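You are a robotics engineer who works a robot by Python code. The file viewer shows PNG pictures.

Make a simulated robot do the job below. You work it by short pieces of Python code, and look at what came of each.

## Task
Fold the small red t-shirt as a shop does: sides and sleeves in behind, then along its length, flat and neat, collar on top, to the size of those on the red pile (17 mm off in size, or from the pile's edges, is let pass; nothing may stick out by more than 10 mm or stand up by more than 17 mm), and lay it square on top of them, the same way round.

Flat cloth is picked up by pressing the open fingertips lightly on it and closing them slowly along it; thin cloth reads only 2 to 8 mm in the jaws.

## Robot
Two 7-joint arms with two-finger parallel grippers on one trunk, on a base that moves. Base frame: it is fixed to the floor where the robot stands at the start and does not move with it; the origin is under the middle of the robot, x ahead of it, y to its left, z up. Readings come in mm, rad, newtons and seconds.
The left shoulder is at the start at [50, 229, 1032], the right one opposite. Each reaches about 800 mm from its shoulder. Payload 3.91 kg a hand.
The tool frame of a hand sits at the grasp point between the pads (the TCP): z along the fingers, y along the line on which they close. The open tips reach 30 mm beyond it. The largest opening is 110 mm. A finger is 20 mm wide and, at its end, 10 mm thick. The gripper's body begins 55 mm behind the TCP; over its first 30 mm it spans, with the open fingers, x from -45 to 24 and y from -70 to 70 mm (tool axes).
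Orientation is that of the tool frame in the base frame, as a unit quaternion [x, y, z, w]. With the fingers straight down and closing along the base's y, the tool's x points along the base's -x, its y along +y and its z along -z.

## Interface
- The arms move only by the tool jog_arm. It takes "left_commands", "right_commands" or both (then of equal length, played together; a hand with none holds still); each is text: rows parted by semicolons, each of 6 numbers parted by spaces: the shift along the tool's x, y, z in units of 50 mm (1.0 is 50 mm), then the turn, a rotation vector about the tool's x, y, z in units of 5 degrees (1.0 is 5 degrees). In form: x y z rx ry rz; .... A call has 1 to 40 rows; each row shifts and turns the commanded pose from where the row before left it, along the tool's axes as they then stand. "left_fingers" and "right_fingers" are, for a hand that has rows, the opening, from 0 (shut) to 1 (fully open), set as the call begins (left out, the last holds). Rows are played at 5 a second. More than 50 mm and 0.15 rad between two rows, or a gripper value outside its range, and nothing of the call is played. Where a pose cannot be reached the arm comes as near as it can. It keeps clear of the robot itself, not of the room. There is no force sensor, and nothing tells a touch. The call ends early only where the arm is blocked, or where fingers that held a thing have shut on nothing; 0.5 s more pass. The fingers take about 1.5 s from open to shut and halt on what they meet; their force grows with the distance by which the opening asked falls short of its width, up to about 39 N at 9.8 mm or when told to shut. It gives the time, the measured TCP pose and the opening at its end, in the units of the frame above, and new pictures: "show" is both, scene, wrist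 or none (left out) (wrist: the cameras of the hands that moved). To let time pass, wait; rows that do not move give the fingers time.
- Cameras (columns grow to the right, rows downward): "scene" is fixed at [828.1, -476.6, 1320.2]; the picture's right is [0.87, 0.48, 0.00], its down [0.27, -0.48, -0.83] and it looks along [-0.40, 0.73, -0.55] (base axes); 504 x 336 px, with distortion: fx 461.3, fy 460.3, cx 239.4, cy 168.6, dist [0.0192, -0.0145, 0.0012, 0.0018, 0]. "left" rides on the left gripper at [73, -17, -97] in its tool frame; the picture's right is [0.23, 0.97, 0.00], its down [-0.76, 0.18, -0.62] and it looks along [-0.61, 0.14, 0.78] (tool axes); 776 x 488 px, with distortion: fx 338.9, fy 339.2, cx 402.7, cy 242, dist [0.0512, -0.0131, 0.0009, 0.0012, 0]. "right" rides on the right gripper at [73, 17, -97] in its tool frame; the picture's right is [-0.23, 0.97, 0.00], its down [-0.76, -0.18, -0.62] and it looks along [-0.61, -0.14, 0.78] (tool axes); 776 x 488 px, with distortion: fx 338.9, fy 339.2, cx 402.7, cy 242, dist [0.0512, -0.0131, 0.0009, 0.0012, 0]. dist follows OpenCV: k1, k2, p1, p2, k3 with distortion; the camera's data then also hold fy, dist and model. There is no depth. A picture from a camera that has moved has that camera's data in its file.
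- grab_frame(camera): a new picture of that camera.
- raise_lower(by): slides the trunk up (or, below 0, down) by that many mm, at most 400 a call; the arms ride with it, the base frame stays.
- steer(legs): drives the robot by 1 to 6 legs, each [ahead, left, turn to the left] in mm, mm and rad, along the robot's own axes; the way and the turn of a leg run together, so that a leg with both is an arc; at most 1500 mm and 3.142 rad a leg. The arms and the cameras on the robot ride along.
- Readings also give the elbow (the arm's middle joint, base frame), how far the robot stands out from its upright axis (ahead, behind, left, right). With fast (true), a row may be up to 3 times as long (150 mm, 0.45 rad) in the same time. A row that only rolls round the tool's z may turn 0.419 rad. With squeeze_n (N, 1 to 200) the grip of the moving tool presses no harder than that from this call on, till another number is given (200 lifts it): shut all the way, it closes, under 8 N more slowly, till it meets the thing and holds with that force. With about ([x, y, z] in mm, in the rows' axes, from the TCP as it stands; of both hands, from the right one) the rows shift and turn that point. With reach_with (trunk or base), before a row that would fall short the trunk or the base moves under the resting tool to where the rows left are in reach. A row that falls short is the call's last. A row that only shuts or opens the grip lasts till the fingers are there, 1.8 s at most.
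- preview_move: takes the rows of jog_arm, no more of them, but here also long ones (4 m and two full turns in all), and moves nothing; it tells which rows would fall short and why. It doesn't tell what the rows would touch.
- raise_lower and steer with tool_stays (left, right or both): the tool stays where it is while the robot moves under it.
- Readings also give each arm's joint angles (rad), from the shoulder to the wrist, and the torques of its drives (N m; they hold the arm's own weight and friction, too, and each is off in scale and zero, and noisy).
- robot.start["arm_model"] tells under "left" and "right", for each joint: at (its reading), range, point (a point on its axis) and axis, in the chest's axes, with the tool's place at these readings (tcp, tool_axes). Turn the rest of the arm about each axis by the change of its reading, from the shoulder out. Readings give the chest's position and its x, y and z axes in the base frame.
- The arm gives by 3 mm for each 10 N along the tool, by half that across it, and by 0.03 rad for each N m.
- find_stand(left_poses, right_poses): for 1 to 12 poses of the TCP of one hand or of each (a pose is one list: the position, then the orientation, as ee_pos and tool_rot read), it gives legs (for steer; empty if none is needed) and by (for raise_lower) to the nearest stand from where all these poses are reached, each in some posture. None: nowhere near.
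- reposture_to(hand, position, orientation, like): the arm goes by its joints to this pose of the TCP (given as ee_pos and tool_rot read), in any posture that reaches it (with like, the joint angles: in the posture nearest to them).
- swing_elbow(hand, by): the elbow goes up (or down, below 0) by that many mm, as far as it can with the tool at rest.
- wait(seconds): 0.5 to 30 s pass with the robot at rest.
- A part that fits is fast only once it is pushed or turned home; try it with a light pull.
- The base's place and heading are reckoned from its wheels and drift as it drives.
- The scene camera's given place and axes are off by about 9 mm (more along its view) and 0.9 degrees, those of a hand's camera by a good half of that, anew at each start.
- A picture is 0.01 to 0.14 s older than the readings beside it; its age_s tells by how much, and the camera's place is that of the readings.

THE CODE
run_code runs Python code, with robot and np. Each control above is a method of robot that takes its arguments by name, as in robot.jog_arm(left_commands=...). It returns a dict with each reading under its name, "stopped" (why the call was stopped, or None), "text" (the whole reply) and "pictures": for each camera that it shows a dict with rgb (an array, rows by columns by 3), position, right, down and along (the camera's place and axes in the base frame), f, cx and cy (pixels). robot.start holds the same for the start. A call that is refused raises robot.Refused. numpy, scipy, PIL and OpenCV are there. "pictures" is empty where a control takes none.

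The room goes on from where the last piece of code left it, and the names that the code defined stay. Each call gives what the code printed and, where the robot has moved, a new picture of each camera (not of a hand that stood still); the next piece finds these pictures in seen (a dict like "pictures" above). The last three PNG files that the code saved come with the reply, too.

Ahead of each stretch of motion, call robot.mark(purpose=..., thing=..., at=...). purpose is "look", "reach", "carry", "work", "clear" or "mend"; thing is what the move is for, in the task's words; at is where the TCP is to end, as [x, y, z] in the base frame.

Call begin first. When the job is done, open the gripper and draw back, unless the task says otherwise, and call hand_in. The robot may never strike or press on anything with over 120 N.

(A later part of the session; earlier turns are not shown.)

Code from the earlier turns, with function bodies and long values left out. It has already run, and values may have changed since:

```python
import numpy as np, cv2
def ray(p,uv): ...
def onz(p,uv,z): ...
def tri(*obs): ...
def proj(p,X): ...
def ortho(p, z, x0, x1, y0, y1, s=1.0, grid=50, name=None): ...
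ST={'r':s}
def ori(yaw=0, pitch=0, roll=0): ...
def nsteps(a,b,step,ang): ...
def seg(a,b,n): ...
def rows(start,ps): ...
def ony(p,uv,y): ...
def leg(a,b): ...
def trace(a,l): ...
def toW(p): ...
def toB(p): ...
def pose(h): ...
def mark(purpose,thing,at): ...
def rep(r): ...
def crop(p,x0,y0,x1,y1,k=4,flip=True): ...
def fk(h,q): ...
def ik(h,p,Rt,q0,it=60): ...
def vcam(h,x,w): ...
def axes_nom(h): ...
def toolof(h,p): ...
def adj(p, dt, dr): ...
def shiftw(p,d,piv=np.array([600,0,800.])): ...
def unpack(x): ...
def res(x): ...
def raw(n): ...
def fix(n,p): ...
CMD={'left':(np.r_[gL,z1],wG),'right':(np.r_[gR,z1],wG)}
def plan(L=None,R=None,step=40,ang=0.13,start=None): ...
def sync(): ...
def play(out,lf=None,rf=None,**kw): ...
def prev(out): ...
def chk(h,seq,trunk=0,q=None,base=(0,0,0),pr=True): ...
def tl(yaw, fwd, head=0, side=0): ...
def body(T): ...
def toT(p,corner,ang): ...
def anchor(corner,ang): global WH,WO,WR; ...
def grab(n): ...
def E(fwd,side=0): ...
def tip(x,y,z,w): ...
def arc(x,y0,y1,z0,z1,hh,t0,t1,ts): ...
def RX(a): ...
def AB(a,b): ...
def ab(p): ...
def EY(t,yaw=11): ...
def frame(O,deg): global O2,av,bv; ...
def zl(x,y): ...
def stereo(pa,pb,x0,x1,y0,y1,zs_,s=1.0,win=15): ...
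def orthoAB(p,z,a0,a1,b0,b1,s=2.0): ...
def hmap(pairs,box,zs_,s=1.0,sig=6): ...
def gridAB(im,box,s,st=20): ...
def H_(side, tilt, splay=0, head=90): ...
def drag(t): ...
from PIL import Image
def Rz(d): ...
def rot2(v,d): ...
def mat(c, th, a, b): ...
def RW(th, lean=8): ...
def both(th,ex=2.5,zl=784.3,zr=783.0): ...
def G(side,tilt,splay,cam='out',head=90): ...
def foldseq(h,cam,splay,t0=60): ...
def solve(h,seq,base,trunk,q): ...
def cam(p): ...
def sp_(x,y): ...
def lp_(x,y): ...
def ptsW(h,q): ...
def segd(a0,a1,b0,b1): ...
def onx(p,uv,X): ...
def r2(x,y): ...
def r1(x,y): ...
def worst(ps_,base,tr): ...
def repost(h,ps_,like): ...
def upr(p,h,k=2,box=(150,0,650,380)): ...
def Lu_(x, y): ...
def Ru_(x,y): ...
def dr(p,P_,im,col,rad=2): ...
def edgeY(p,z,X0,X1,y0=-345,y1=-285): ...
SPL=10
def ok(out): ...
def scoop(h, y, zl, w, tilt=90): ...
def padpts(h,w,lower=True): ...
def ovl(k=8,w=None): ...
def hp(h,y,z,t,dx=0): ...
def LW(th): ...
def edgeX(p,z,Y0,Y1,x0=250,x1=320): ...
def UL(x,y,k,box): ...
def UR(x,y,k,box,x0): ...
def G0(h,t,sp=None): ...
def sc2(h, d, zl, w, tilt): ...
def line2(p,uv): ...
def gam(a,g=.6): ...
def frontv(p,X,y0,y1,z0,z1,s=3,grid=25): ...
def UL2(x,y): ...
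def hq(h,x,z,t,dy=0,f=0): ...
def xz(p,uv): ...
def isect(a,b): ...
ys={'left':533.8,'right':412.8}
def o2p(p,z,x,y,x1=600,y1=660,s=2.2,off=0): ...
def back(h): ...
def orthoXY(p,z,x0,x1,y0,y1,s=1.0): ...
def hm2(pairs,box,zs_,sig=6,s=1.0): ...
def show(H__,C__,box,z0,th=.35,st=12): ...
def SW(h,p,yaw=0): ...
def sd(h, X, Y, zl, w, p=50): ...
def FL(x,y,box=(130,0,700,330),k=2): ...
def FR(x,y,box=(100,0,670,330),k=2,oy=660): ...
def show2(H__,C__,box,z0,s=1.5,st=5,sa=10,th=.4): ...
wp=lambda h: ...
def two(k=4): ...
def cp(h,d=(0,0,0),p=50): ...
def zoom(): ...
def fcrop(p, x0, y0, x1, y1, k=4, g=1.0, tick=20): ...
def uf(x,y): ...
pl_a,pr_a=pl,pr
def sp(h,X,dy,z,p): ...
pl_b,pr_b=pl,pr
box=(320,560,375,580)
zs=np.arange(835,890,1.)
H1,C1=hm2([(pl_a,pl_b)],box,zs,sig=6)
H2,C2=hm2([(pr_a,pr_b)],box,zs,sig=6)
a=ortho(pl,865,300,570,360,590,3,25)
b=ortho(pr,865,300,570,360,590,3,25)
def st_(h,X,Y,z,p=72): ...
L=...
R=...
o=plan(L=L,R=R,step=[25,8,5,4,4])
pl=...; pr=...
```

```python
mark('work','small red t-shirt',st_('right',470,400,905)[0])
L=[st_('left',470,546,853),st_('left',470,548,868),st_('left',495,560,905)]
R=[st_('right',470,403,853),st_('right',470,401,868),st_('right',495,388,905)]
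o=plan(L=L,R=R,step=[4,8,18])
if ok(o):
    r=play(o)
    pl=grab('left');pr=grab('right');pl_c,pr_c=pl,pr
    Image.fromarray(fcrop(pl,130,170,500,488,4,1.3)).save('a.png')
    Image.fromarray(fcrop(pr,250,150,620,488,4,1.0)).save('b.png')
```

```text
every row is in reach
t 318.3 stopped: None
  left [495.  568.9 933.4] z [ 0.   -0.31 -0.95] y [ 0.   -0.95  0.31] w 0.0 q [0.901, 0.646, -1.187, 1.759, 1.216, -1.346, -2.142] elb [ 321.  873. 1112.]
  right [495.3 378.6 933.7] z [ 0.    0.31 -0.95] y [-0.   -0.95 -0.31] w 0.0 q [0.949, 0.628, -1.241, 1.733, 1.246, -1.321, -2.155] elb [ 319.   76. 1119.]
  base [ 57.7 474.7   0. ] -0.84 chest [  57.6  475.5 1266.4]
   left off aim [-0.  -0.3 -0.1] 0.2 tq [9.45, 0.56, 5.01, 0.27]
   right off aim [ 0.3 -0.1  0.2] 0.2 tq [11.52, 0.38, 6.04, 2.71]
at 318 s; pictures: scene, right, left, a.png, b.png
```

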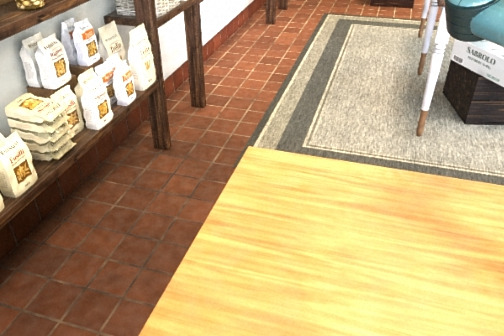

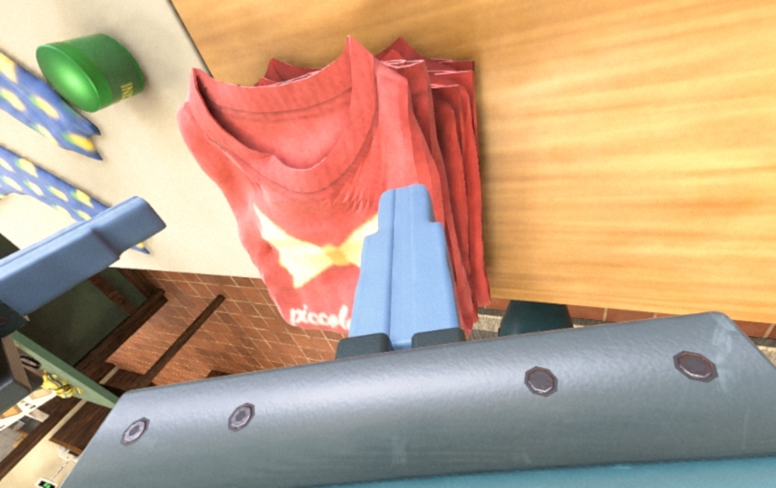

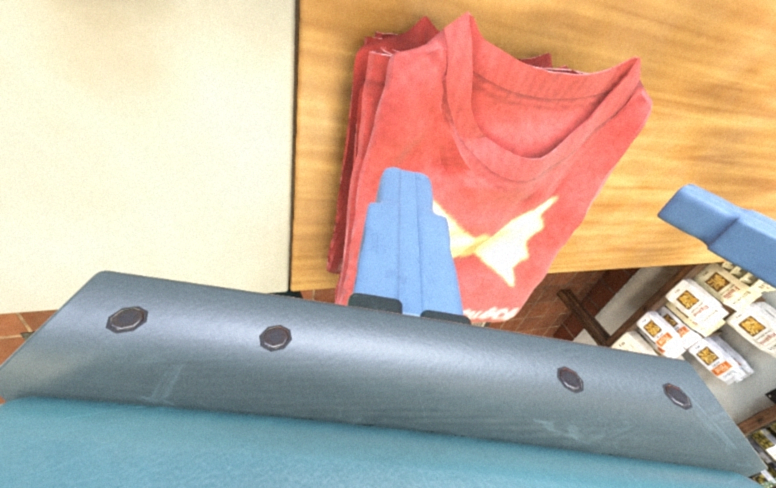

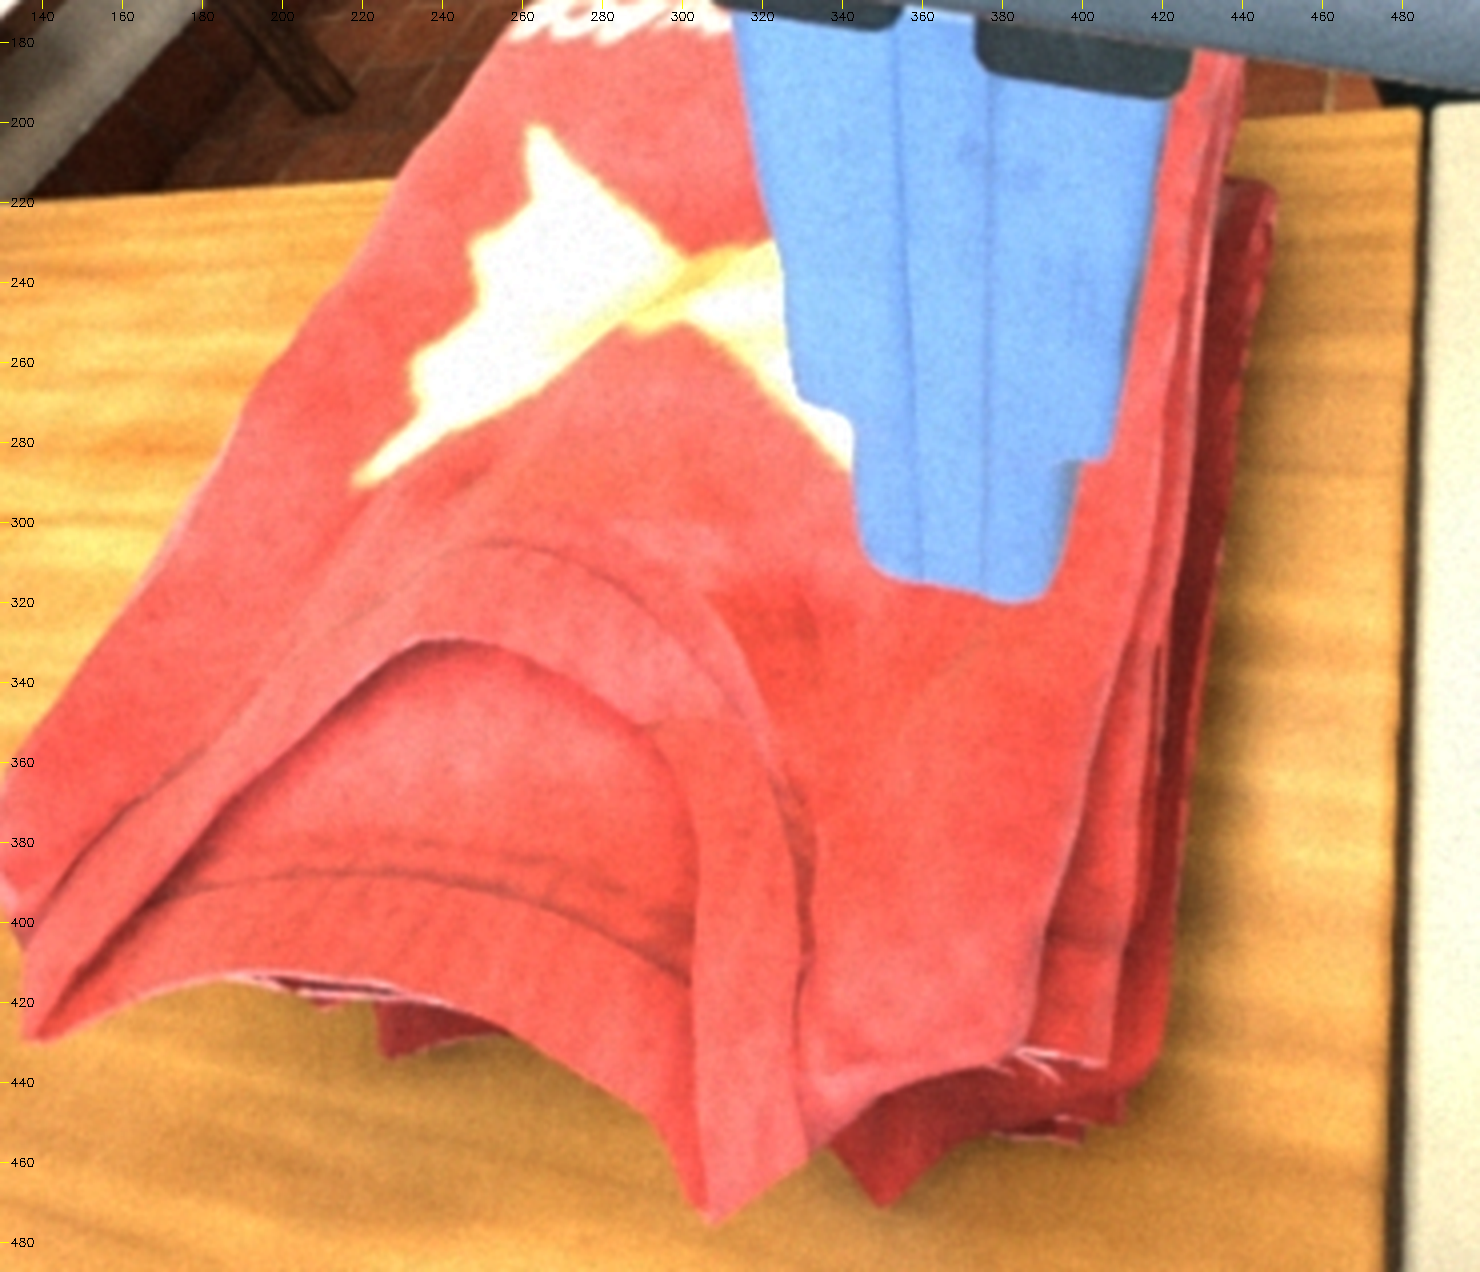

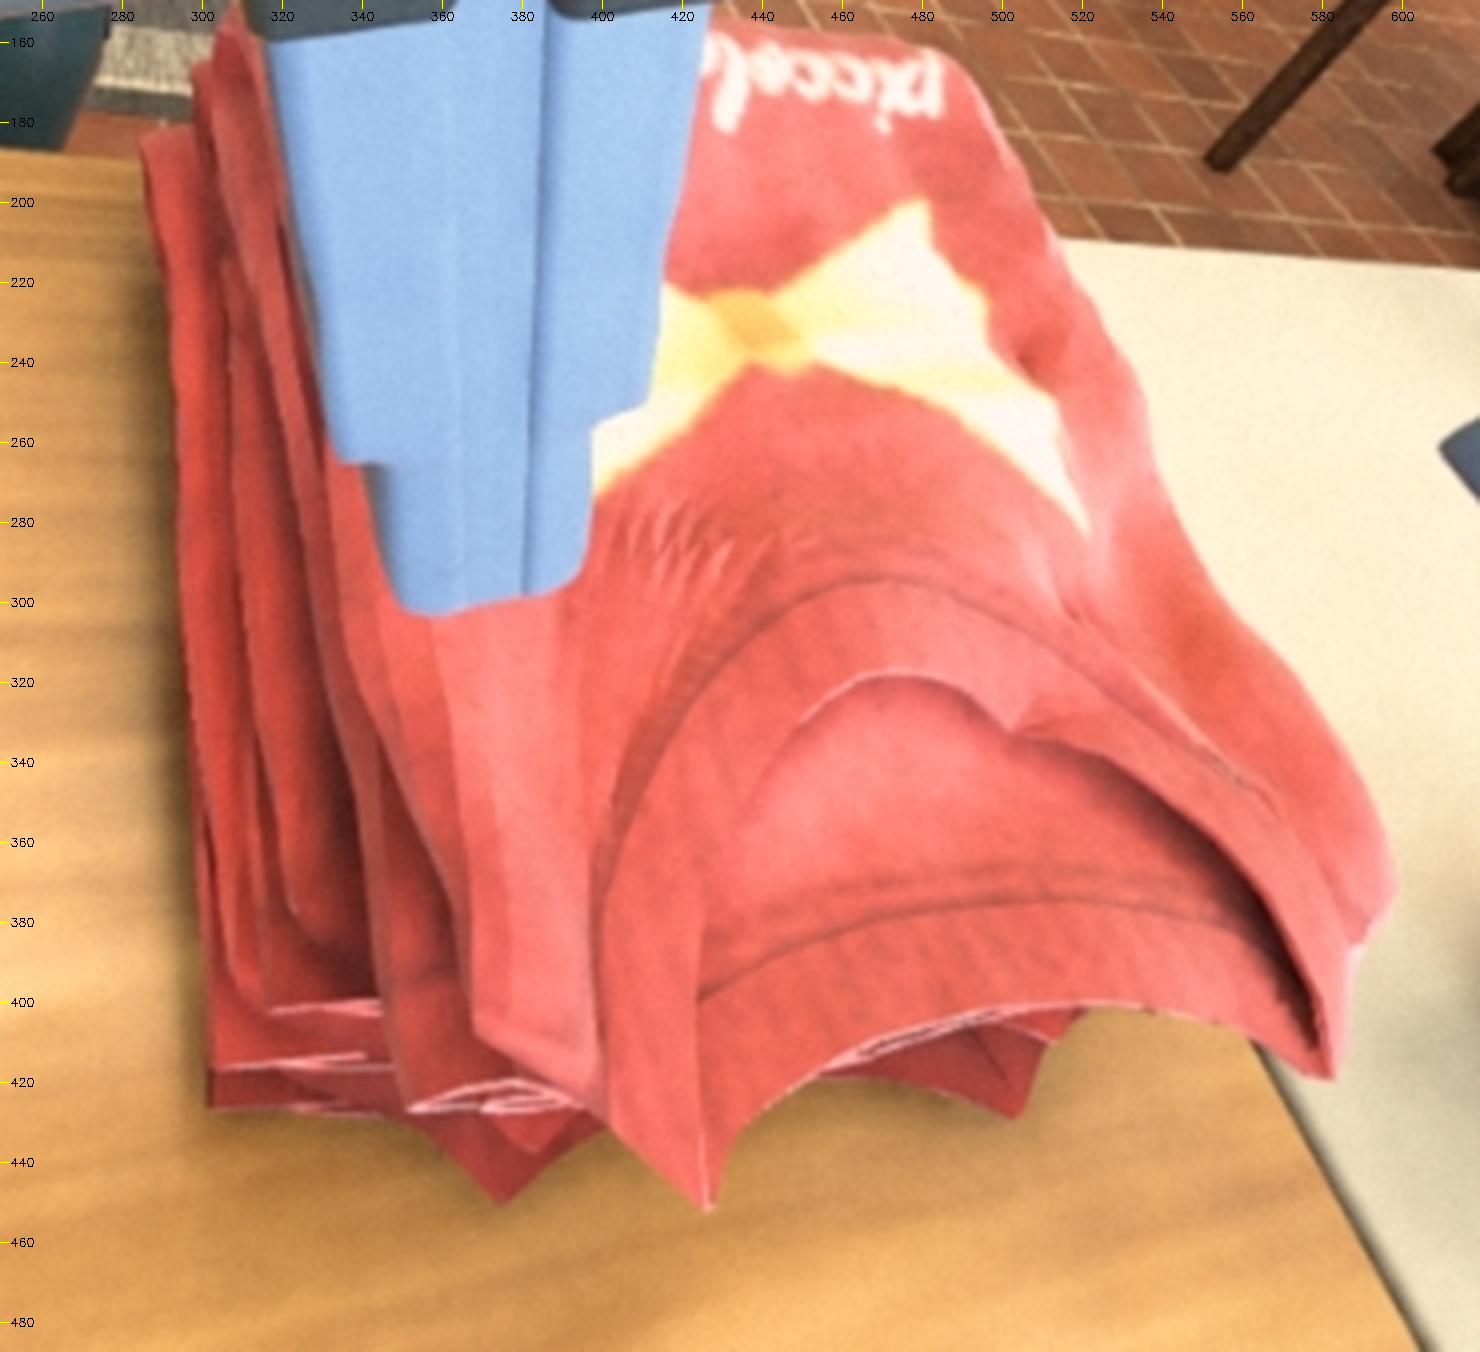

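```python
for n,a,b in [('R tip',(138,429),(426,452)),('L tip',(308,475),(581,419)),('R sh',(123,381),(368,407)),('L sh',(385,430),(598,370)),('p1 R',(227,434),(375,450)),('p1 L',(350,471),(504,429))]:
    print(n,tri((pl,uf(*a)),(pr,uf(*b))))
print(SPL,ys)
print([ (j['range']) for j in robot.start['arm_model']['left']['joints']] if 'joints' in robot.start['arm_model']['left'] else robot.start['arm_model']['left'].keys())
```

```text
R tip (array([553.9, 418.8, 855.7]), [0.4, 0.4])
L tip (array([554.8, 524.6, 847.9]), [0.6, 0.6])
R sh (array([533.4, 393.6, 862.8]), [0.2, 0.2])
L sh (array([531.5, 557.8, 850.5]), [0.7, 0.7])
p1 R (array([540.3, 420.5, 787.4]), [0.6, 0.6])
p1 L (array([544.6, 519.4, 786.8]), [0.5, 0.5])
10 {'left': 533.8, 'right': 412.8}
dict_keys(['at', 'range', 'point', 'axis', 'slides', 'tcp', 'tool_axes'])
at 318 s; pictures: none, as the robot has not moved
```

```python
print(robot.start['arm_model']['left']['range'],robot.start['arm_model']['right']['range'])
def fg(h,X,Y,zl,w,t=75,sp=10):
    # lower pad's tip centre at (X,Y,zl), jaws w apart
    W_=G0(h,t,sp);y_=W_.apply([0,1,0]);y_=y_*np.sign(y_[2])
    return tip(*(np.array([X,Y,zl])+y_*w/2),W_)
for h in('left','right'): print(h,G0(h,75).as_matrix().round(2))
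for bx in(-100,-150,-200):
    print('base',bx)
    for h,Y in(('left',535),('right',417)):
        p0,w0=CMD[h];p0=p0+[bx-57.7,0,0]
        seq=seg((p0,w0),fg(h,305,Y,860,50),12)
        Q,E_=solve(h,seq+[fg(h,340,Y,846,50),fg(h,325,Y,846,8)],(bx,474.7,-0.84),234,np.array(ST['r'][h+'_joint angles']))
        print(h,round(E_,1),Q[[0,4,8,11,12,13]].round(2).tolist())
```

```text
[[-1.15192, 2.96706], [-0.40143, 2.56563], [-2.56563, 2.56563], [0.03491, 2.51327], [-2.86234, 2.86234], [-2.00713, 2.00713], [-3.00197, 3.00197]] [[-1.15192, 2.96706], [-0.40143, 2.56563], [-2.56563, 2.56563], [0.03491, 2.51327], [-2.86234, 2.86234], [-2.00713, 2.00713], [-3.00197, 3.00197]]
left [[ 0.17  0.26  0.95]
 [ 0.98 -0.   -0.17]
 [-0.04  0.97 -0.25]]
right [[ 0.17 -0.26  0.95]
 [-0.98  0.    0.17]
 [-0.04 -0.97 -0.25]]
base -100
left 0.0 [[0.91, 0.72, -1.26, 1.84, 1.18, -1.18, -2.01], [0.6, 0.83, -1.2, 2.06, 0.53, -0.82, -1.34], [0.04, 0.62, -0.91, 2.07, -0.39, -0.73, -0.75], [-0.24, 0.33, -0.76, 1.93, -1.14, -0.67, -0.21], [-0.13, 0.32, -0.77, 1.81, -1.1, -0.65, -0.17], [-0.16, 0.34, -0.8, 1.77, -1.23, -0.66, -0.04]]
right 0.0 [[0.95, 0.69, -1.31, 1.81, 1.2, -1.16, -2.02], [0.64, 0.8, -1.23, 2.04, 0.55, -0.82, -1.36], [0.08, 0.6, -0.93, 2.05, -0.37, -0.73, -0.78], [-0.22, 0.31, -0.78, 1.91, -1.13, -0.65, -0.24], [-0.11, 0.3, -0.78, 1.79, -1.09, -0.64, -0.2], [-0.14, 0.31, -0.82, 1.76, -1.22, -0.64, -0.06]]
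base -150
left 0.0 [[0.91, 0.71, -1.26, 1.82, 1.19, -1.18, -2.02], [0.65, 0.8, -1.2, 2.0, 0.59, -0.8, -1.39], [0.13, 0.59, -0.89, 1.98, -0.28, -0.7, -0.81], [-0.14, 0.26, -0.68, 1.83, -1.01, -0.59, -0.33], [-0.03, 0.25, -0.69, 1.7, -1.0, -0.57, -0.27], [-0.07, 0.26, -0.72, 1.67, -1.14, -0.56, -0.13]]
right 0.0 [[0.96, 0.68, -1.3, 1.8, 1.21, -1.16, -2.03], [0.68, 0.77, -1.24, 1.97, 0.61, -0.8, -1.4], [0.17, 0.57, -0.92, 1.96, -0.26, -0.7, -0.83], [-0.12, 0.24, -0.7, 1.81, -1.0, -0.58, -0.35], [-0.01, 0.23, -0.72, 1.68, -0.99, -0.56, -0.28], [-0.05, 0.24, -0.74, 1.65, -1.13, -0.56, -0.14]]
base -200
left 0.0 [[0.92, 0.71, -1.26, 1.81, 1.19, -1.18, -2.03], [0.69, 0.78, -1.21, 1.93, 0.66, -0.79, -1.43], [0.22, 0.55, -0.88, 1.88, -0.18, -0.67, -0.87], [-0.03, 0.2, -0.63, 1.71, -0.9, -0.53, -0.42], [0.09, 0.19, -0.65, 1.56, -0.92, -0.5, -0.32], [0.04, 0.2, -0.67, 1.55, -1.06, -0.5, -0.19]]
right 0.0 [[0.96, 0.68, -1.3, 1.78, 1.21, -1.16, -2.04], [0.72, 0.74, -1.24, 1.9, 0.67, -0.78, -1.45], [0.25, 0.53, -0.91, 1.86, -0.16, -0.66, -0.89], [-0.0, 0.18, -0.65, 1.69, -0.89, -0.53, -0.43], [0.11, 0.18, -0.68, 1.54, -0.92, -0.5, -0.32], [0.07, 0.19, -0.71, 1.52, -1.06, -0.5, -0.18]]
at 318 s; pictures: none, as the robot has not moved
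```

```python
YG={'left':531,'right':421}
mark('reach','small red t-shirt',fg('left',300,YG['left'],852,50)[0])
r=rep(robot.steer(legs=[[-207,-3,0]]));sync()
o=plan(L=[fg('left',298,YG['left']+4,853,50)],R=[fg('right',298,YG['right']-4,853,50)],step=25,ang=.13)
print(len(o['left']),[ (p+30*w.apply([0,0,1])).round().tolist() for p,w in o['left'][::3]])
if ok(o):
    r=play(o,lf=50/110,rf=50/110)
    pl=grab('left');pr=grab('right');pl_d,pr_d=pl,pr
    Image.fromarray(np.hstack([gam(upr(pl,'left',2,(150,0,650,380)),1.2),upr(pr,'right',2,(150,0,650,380))])).save('a.png')
```

```text
t 320.2 stopped: None
  left [287.1 566.  933.5] z [ 0.   -0.31 -0.95] y [-0.   -0.95  0.31] w 0.0 q [0.901, 0.646, -1.187, 1.759, 1.215, -1.346, -2.142] elb [ 114.  870. 1112.]
  right [286.4 376.2 933.9] z [ 0.    0.31 -0.95] y [-0.   -0.95 -0.31] w 0.0 q [0.949, 0.628, -1.241, 1.733, 1.246, -1.323, -2.155] elb [ 109.   74. 1119.]
  base [-150.5  477.1    0. ] -0.73 chest [-150.5  473.9 1266.5]
14 [[289.0, 553.0, 902.0], [293.0, 545.0, 895.0], [298.0, 539.0, 889.0], [302.0, 535.0, 884.0], [304.0, 535.0, 879.0]]
every row is in reach
t 325.2 stopped: None
  left [276.1 540.2 885. ] z [ 0.95 -0.17 -0.26] y [0.26 0.   0.97] w 50.4 q [-0.14, 0.286, -0.71, 1.824, -1.052, -0.611, -0.257] elb [-123.  778.  966.]
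  right [275.6 411.7 885. ] z [ 0.95  0.17 -0.26] y [-0.26 -0.   -0.96] w 50.3 q [-0.103, 0.276, -0.754, 1.803, -1.035, -0.621, -0.274] elb [-123.  174.  964.]
  base [-151.   477.1    0. ] -0.73 chest [-150.8  474.2 1265.7]
   left off aim [0.2 0.  0.2] 0.2 tq [3.4, -0.5, 1.34, 2.26]
   right off aim [-0.4 -0.1  0.2] 0.2 tq [4.46, -1.08, 1.4, 6.54]
at 325 s; pictures: scene, right, left, a.png
```

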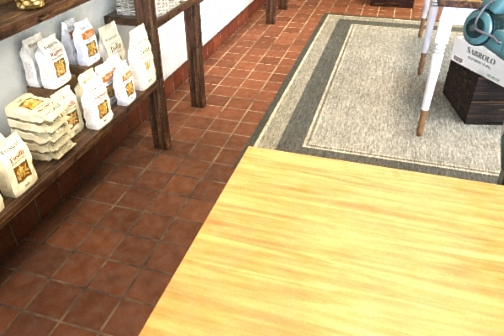

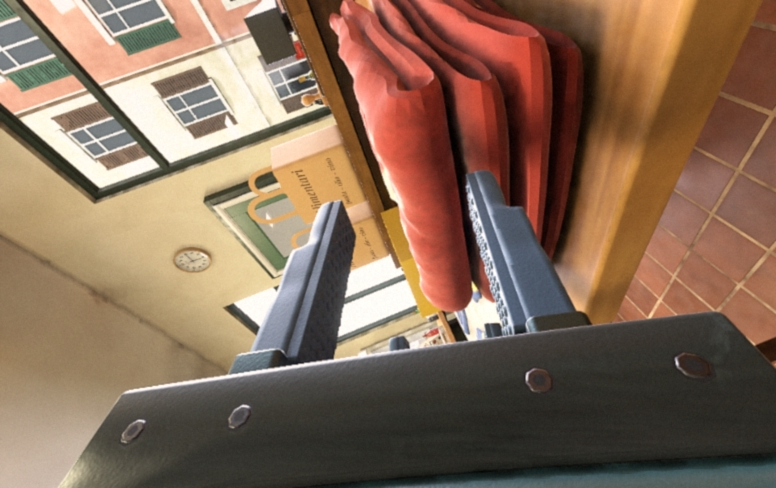

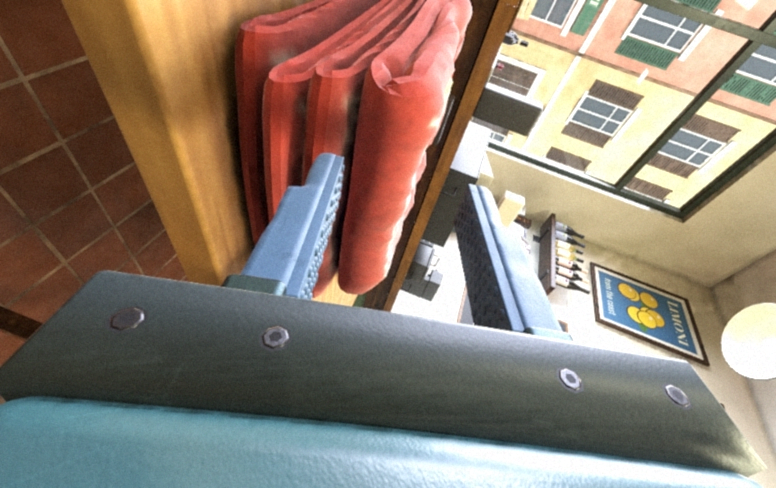

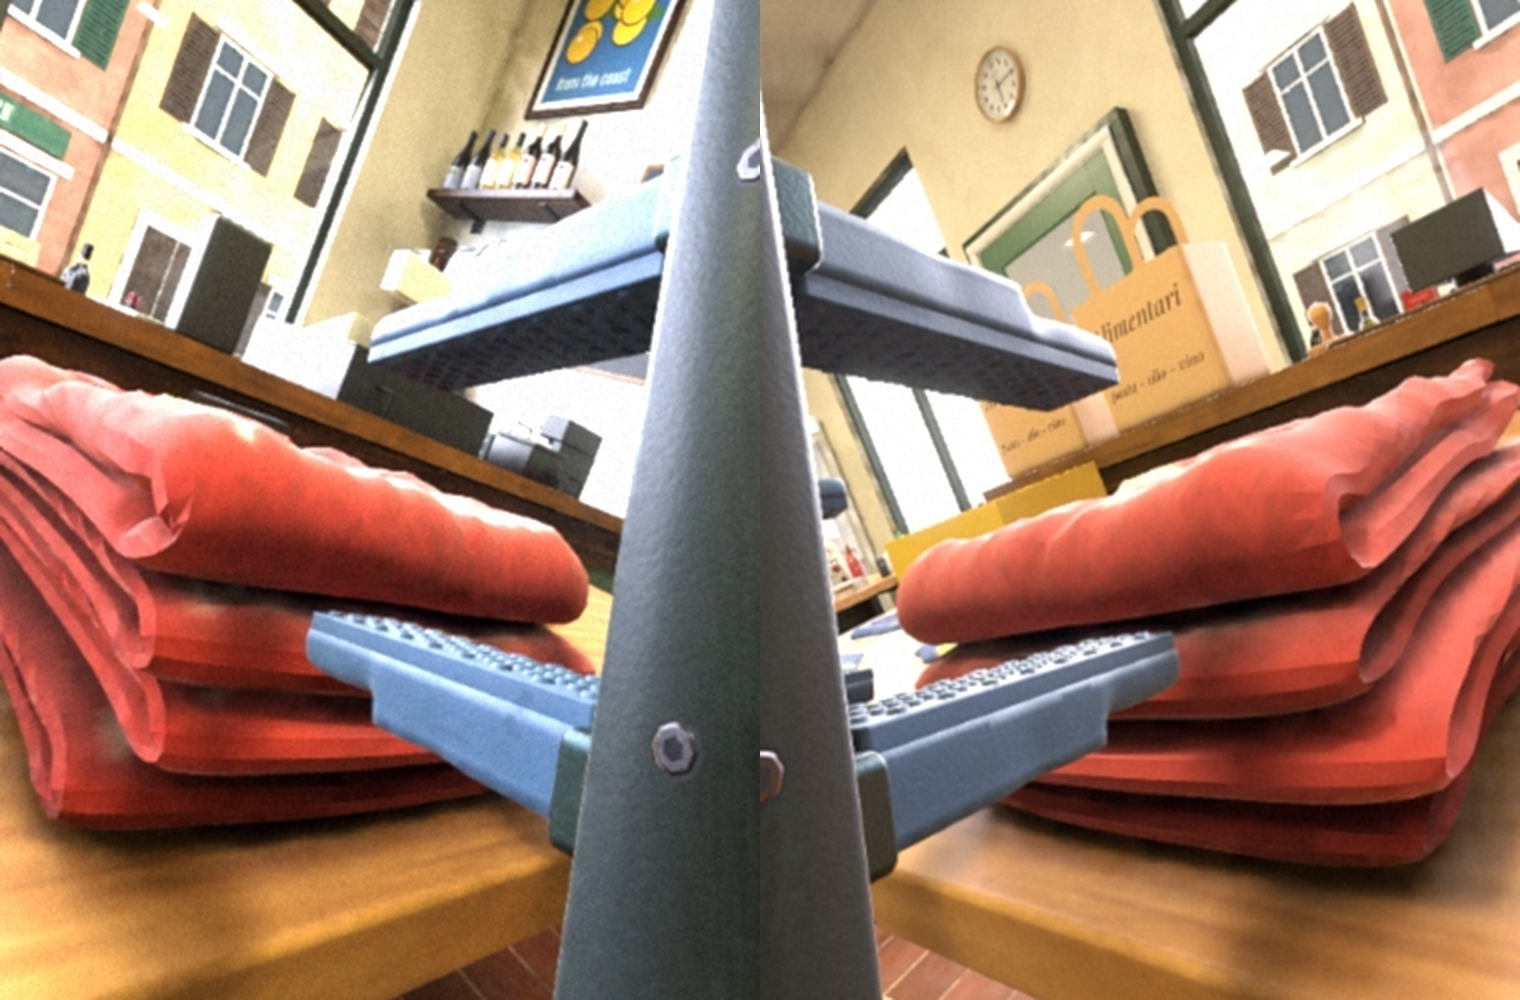

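```python
def sideY(p,Y,x0,x1,z0,z1,s=6,grid=10):
    xs=np.arange(x0,x1,1/s);zs=np.arange(z1,z0,-1/s);Z,X=np.meshgrid(zs,xs,indexing='ij')
    uv=proj(p,np.stack([X.ravel(),np.full(X.size,Y),Z.ravel()],1)).astype(np.float32)
    im=np.ascontiguousarray(cv2.remap(p['rgb'],uv[:,0].reshape(X.shape),uv[:,1].reshape(X.shape),cv2.INTER_CUBIC));ov=im.copy()
    for x in range(x0,x1,grid): cv2.line(ov,((x-x0)*s,0),((x-x0)*s,im.shape[0]),(0,255,255),1)
    for z in range(z0,z1,grid): cv2.line(ov,(0,(z1-z)*s),(im.shape[1],(z1-z)*s),(0,255,255),1)
    im=cv2.addWeighted(ov,.3,im,.7,0)
    for x in range(x0,x1,2*grid): cv2.putText(im,str(x),((x-x0)*s+2,12),0,.45,(255,255,0),1)
    for z in range(z0,z1,grid): cv2.putText(im,str(z),(2,(z1-z)*s-2),0,.45,(255,255,0),1)
    return im
print(pl['position'].round(1),pr['position'].round(1))
Image.fromarray(np.hstack([gam(sideY(pl,564,280,420,770,900),1.0),sideY(pr,388,280,420,770,900)])).save('a.png')
def rcrop(p,x0,y0,x1,y1,k=5,g=1.0,tick=20):
    q=dict(p);q['rgb']=p['rgb'][::-1,::-1];return fcrop(q,x0,y0,x1,y1,k,g,tick)
Image.fromarray(np.hstack([rcrop(pl,220,0,500,320,3),rcrop(pr,320,0,600,320,3)])).save('b.png')
```

```text
[193.  626.7 889.3] [197.  323.5 890.3]
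at 325 s; pictures: a.png, b.png
```

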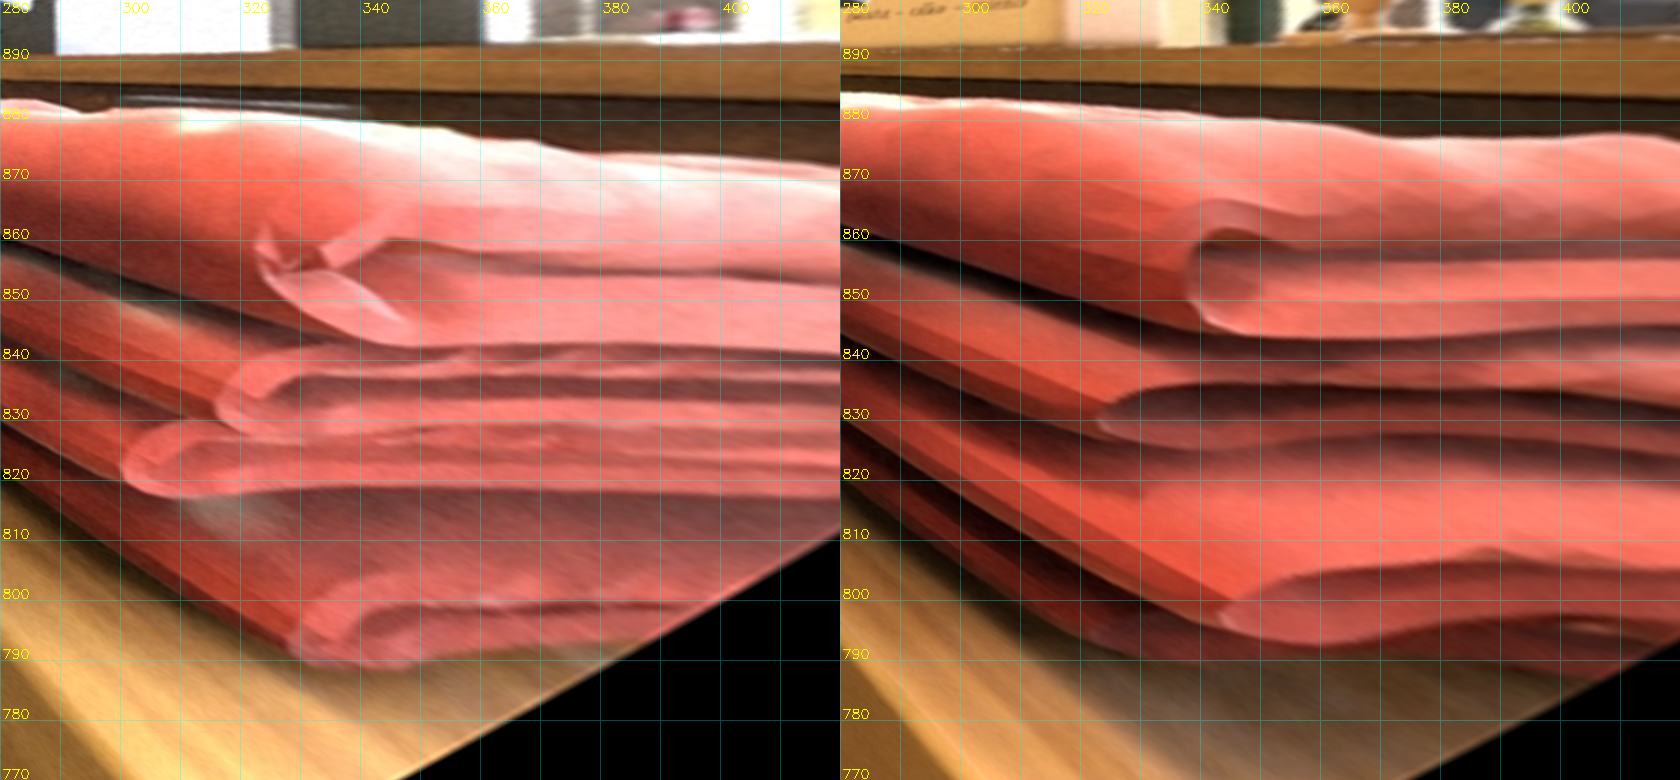

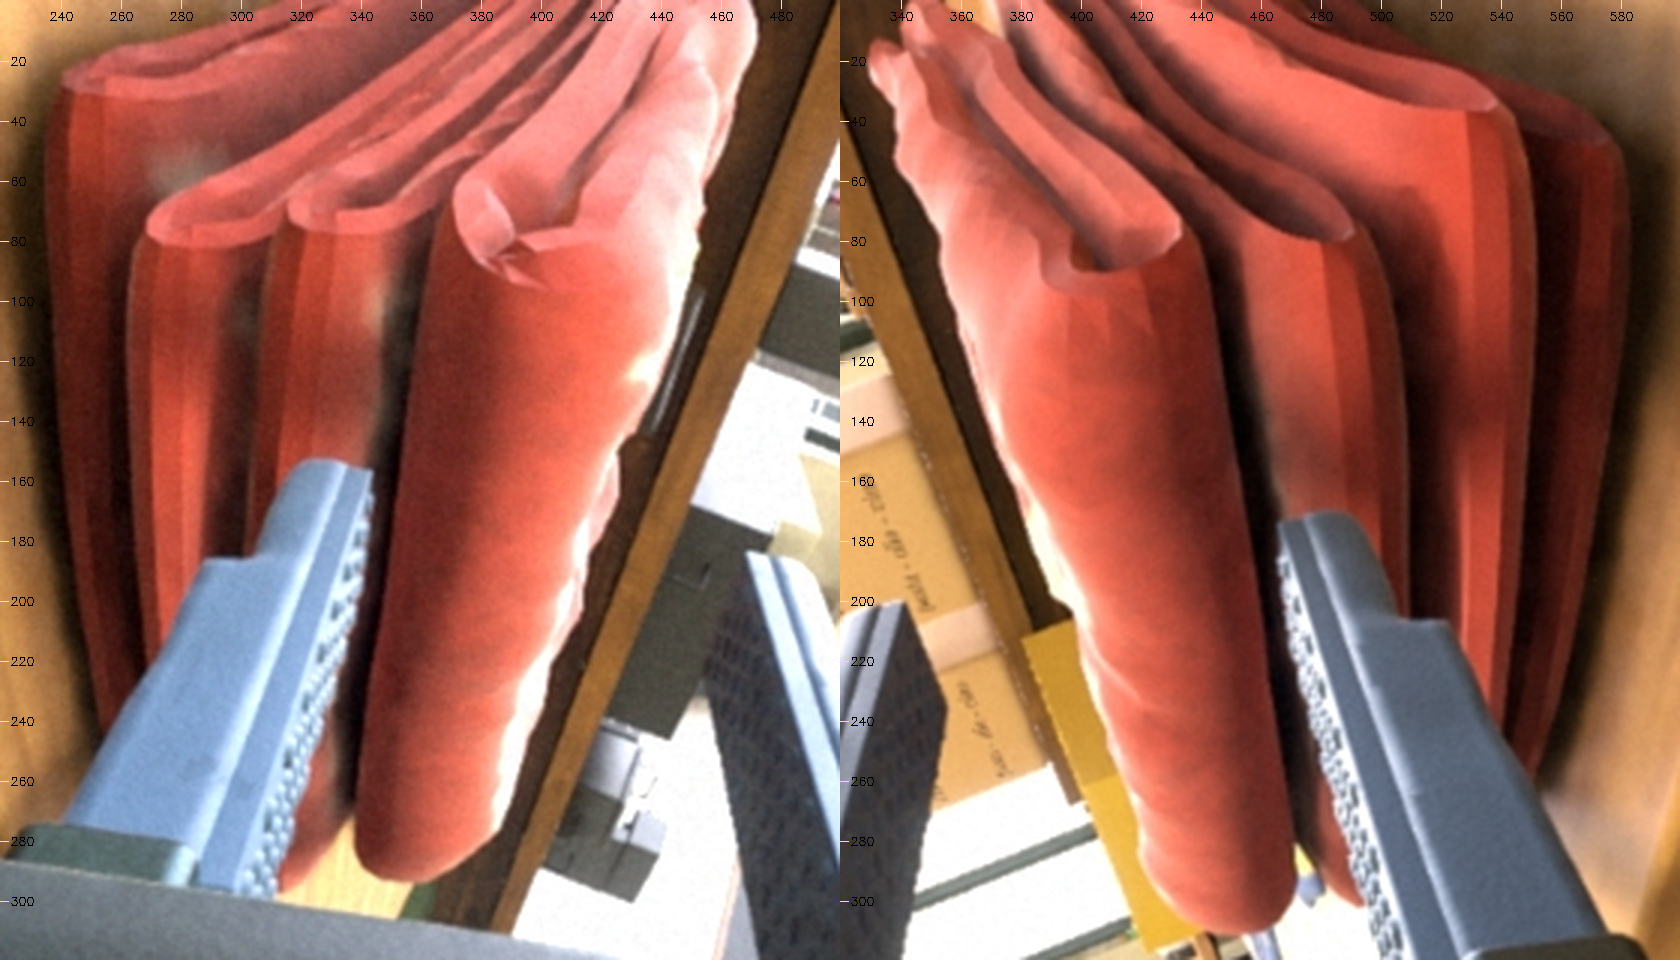

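```python
print('my R end',tri((pl,(360,293)),(pr,(414,96))))
print('my L end',tri((pl,(395,95)),(pr,(452,311))))
def onY(p,uv,Y):
    o,d=ray(p,uv);return (o+d*(Y-o[1])/d[1]).round(1)
for Y in(390,400): print('R end from left',onY(pl,(360,293),Y),'pile',onY(pl,(313,298),Y))
for Y in(553,563): print('L end from right',onY(pr,(452,311),Y),'pile',onY(pr,(495,303),Y))
# tangents under / over my fold, as slopes in XZ
for p,pts in((pl,[(364,100),(358,140),(352,180),(345,220),(339,260)]),(pr,[(445,100),(451,140),(457,180),(462,220),(468,260)])):
    for uv in pts:
        o,d=ray(p,uv);q=o+d*(340-o[0])/d[0];print('under',q.round(1))
for p,pts in((pl,[(447,100),(438,130),(425,160),(413,200),(398,240),(388,270)]),(pr,[(357,90),(366,130),(382,170),(400,210),(411,250),(418,280)])):
    for uv in pts:
        o,d=ray(p,uv);q=o+d*(352-o[0])/d[0];print('over',q.round(1))
```

```text
my R end (array([339.9, 391.4, 859.8]), [3.2, 3.2])
my L end (array([331.1, 560.1, 861.2]), [2.3, 2.3])
R end from left [341.6 390.  862.8] pile [321.9 390.  831.6]
R end from left [335.3 400.  863.9] pile [316.5 400.  834. ]
L end from right [327.6 553.  864.2] pile [320.5 553.  832.6]
L end from right [333.3 563.  863.1] pile [325.9 563.  830.1]
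under [340.  548.2 843.1]
under [340.  526.7 843. ]
under [340.  500.2 842.8]
under [340.  466.6 842.1]
under [340.  423.6 841.9]
under [340.  398.5 842.9]
under [340.  419.4 842.6]
under [340.  444.9 842.2]
under [340.  476.6 842.4]
under [340.  517.5 842.1]
over [352.  556.4 879. ]
over [352.  540.9 879.5]
over [352.  522.  878.1]
over [352.  492.7 878.8]
over [352.  454.3 877.8]
over [352.  418.4 877.8]
over [352.  385.7 878.4]
over [352.  404.8 880.3]
over [352.  429.4 879.1]
over [352.  460.9 876.3]
over [352.  498.8 877.5]
over [352.  534.  879.5]
at 325 s; pictures: none, as the robot has not moved
```

```python
YG={'left':527,'right':425}
mark('reach','small red t-shirt',fg('left',343,YG['left'],843,46,80)[0])
W_={h:[fg(h,321,YG[h],848,46,77),fg(h,332,YG[h],843.5,46,79),fg(h,343,YG[h],843,46,80)] for h in YG}
o=plan(L=W_['left'],R=W_['right'],step=[12,6,4])
if ok(o):
    r=play(o,lf=46/110,rf=46/110)
    pl=grab('left');pr=grab('right');pl_e,pr_e=pl,pr
    Image.fromarray(np.hstack([gam(upr(pl,'left',3,(200,0,560,300)),1.0),upr(pr,'right',3,(260,0,620,300))])).save('a.png')
```

```text
every row is in reach
t 327.0 stopped: None
  left [318.2 532.2 872.1] z [ 0.97 -0.17 -0.17] y [ 0.18 -0.    0.98] w 46.4 q [-0.045, 0.204, -0.677, 1.621, -1.281, -0.515, -0.052] elb [-94. 753. 959.]
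  right [316.9 420.3 871.1] z [ 0.97  0.17 -0.18] y [-0.18  0.   -0.98] w 46.1 q [-0.017, 0.187, -0.719, 1.592, -1.279, -0.518, -0.049] elb [-95. 200. 959.]
  base [-151.   477.1    0. ] -0.73 chest [-150.9  474.2 1265.7]
   left off aim [ 0.3 -0.   1.3] 0.3 tq [3.96, -1.35, 1.5, 2.58]
   right off aim [-1.   0.5  0.3] 0.3 tq [5.13, -2.18, 1.37, 6.06]
at 327 s; pictures: scene, right, left, a.png
```

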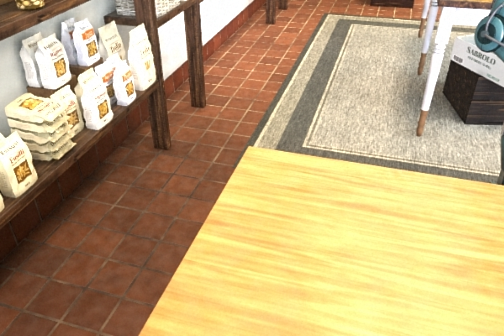

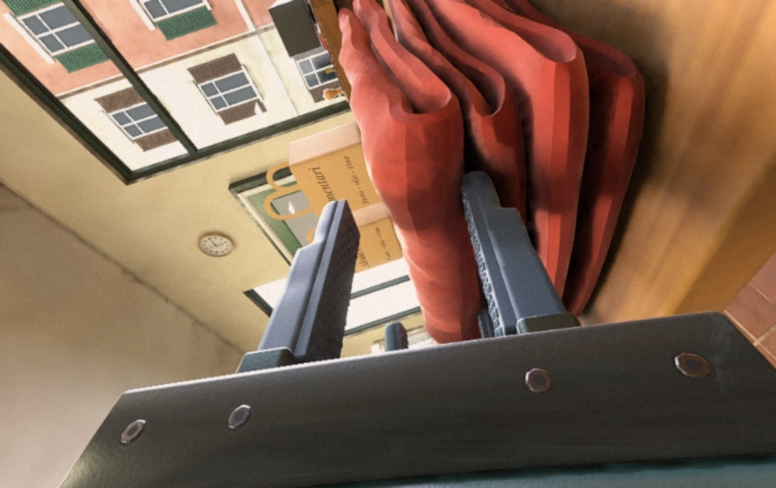

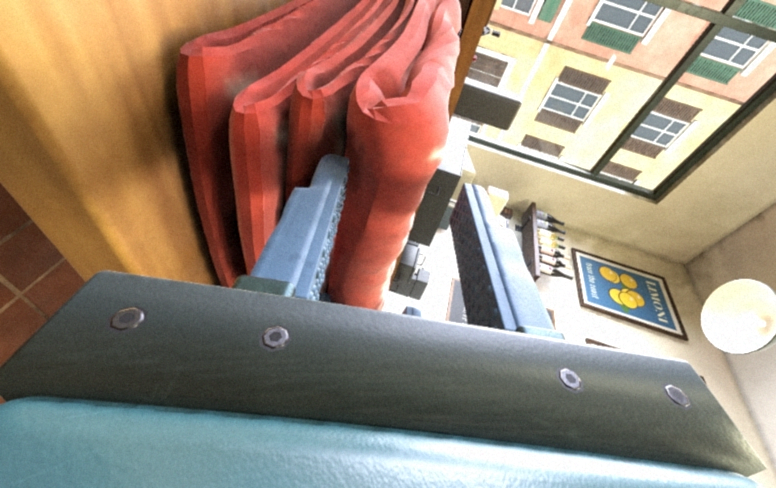

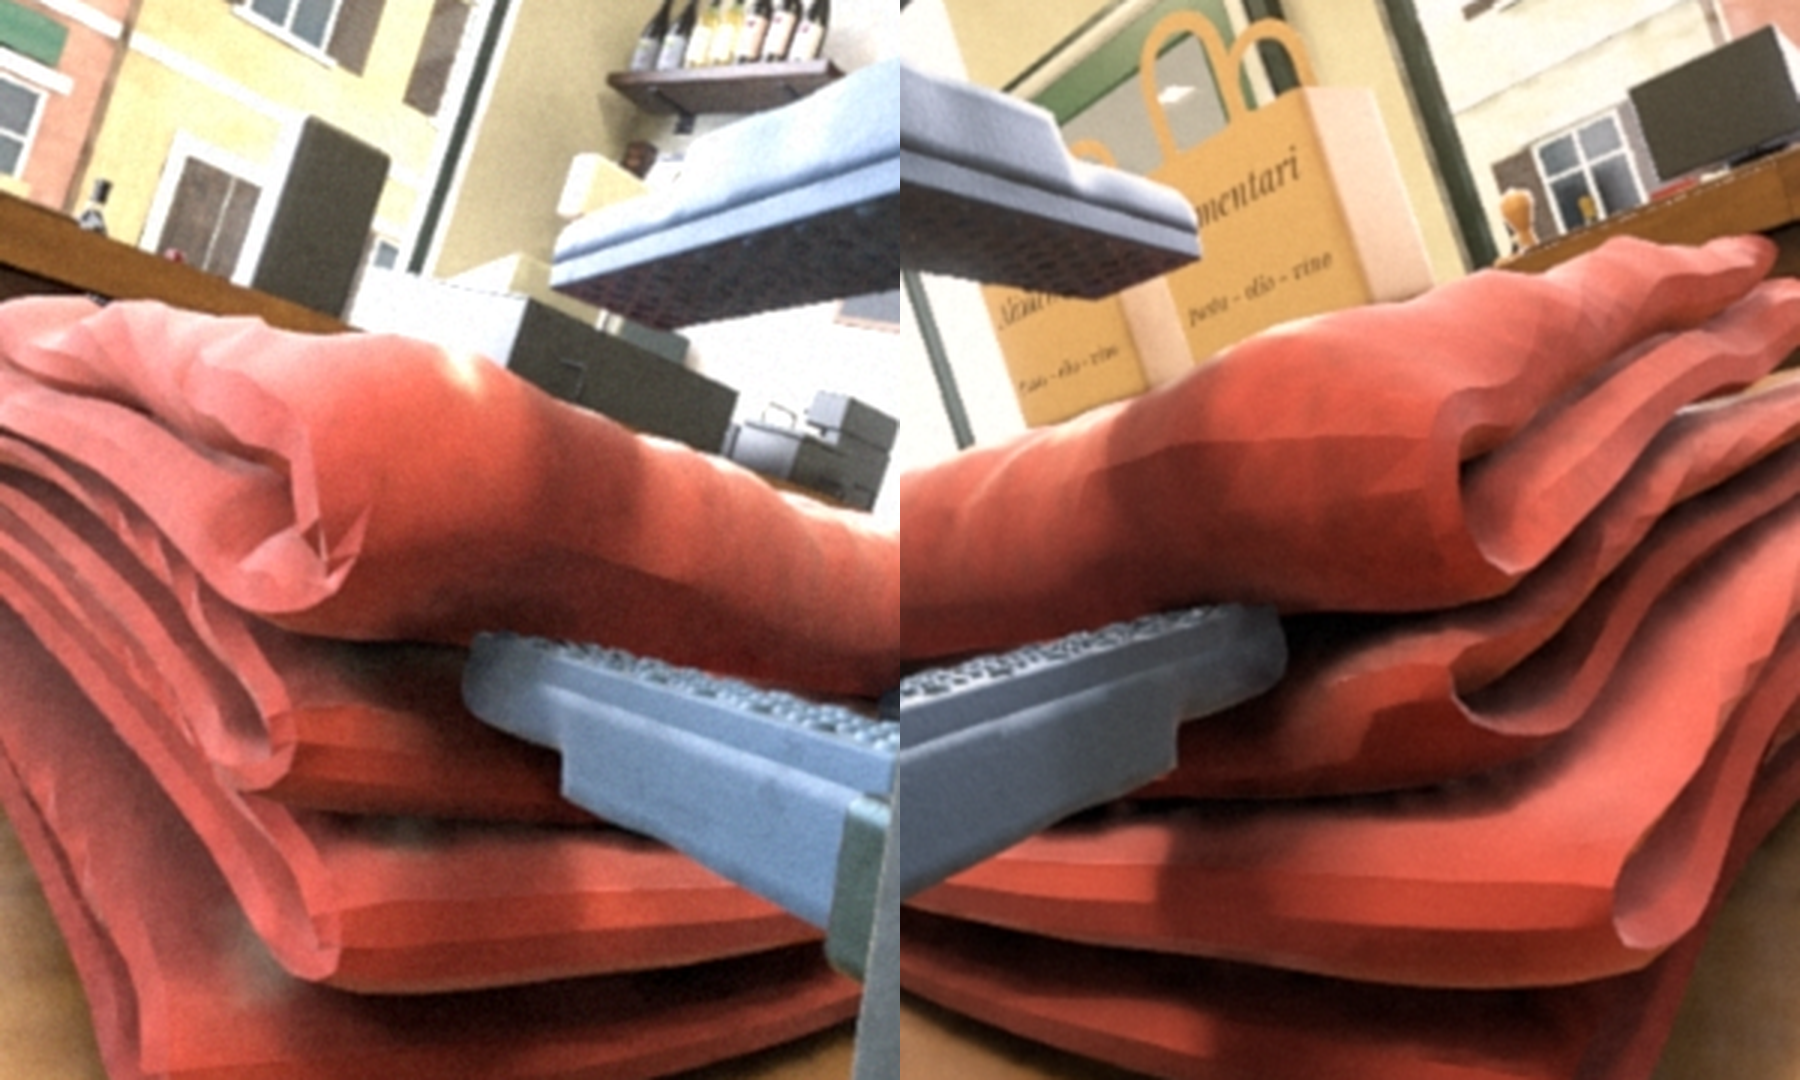

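```python
Image.fromarray(np.vstack([np.hstack([sideY(pl_d,564,290,430,790,890),sideY(pr_d,388,290,430,790,890)]),np.hstack([sideY(pl,564,290,430,790,890),sideY(pr,388,290,430,790,890)])])).save('a.png')
Image.fromarray(np.hstack([rcrop(pl,160,0,480,320,3,.8),rcrop(pr,330,0,650,320,3,.8)])).save('b.png')
```

```text
at 327 s; pictures: a.png, b.png
```

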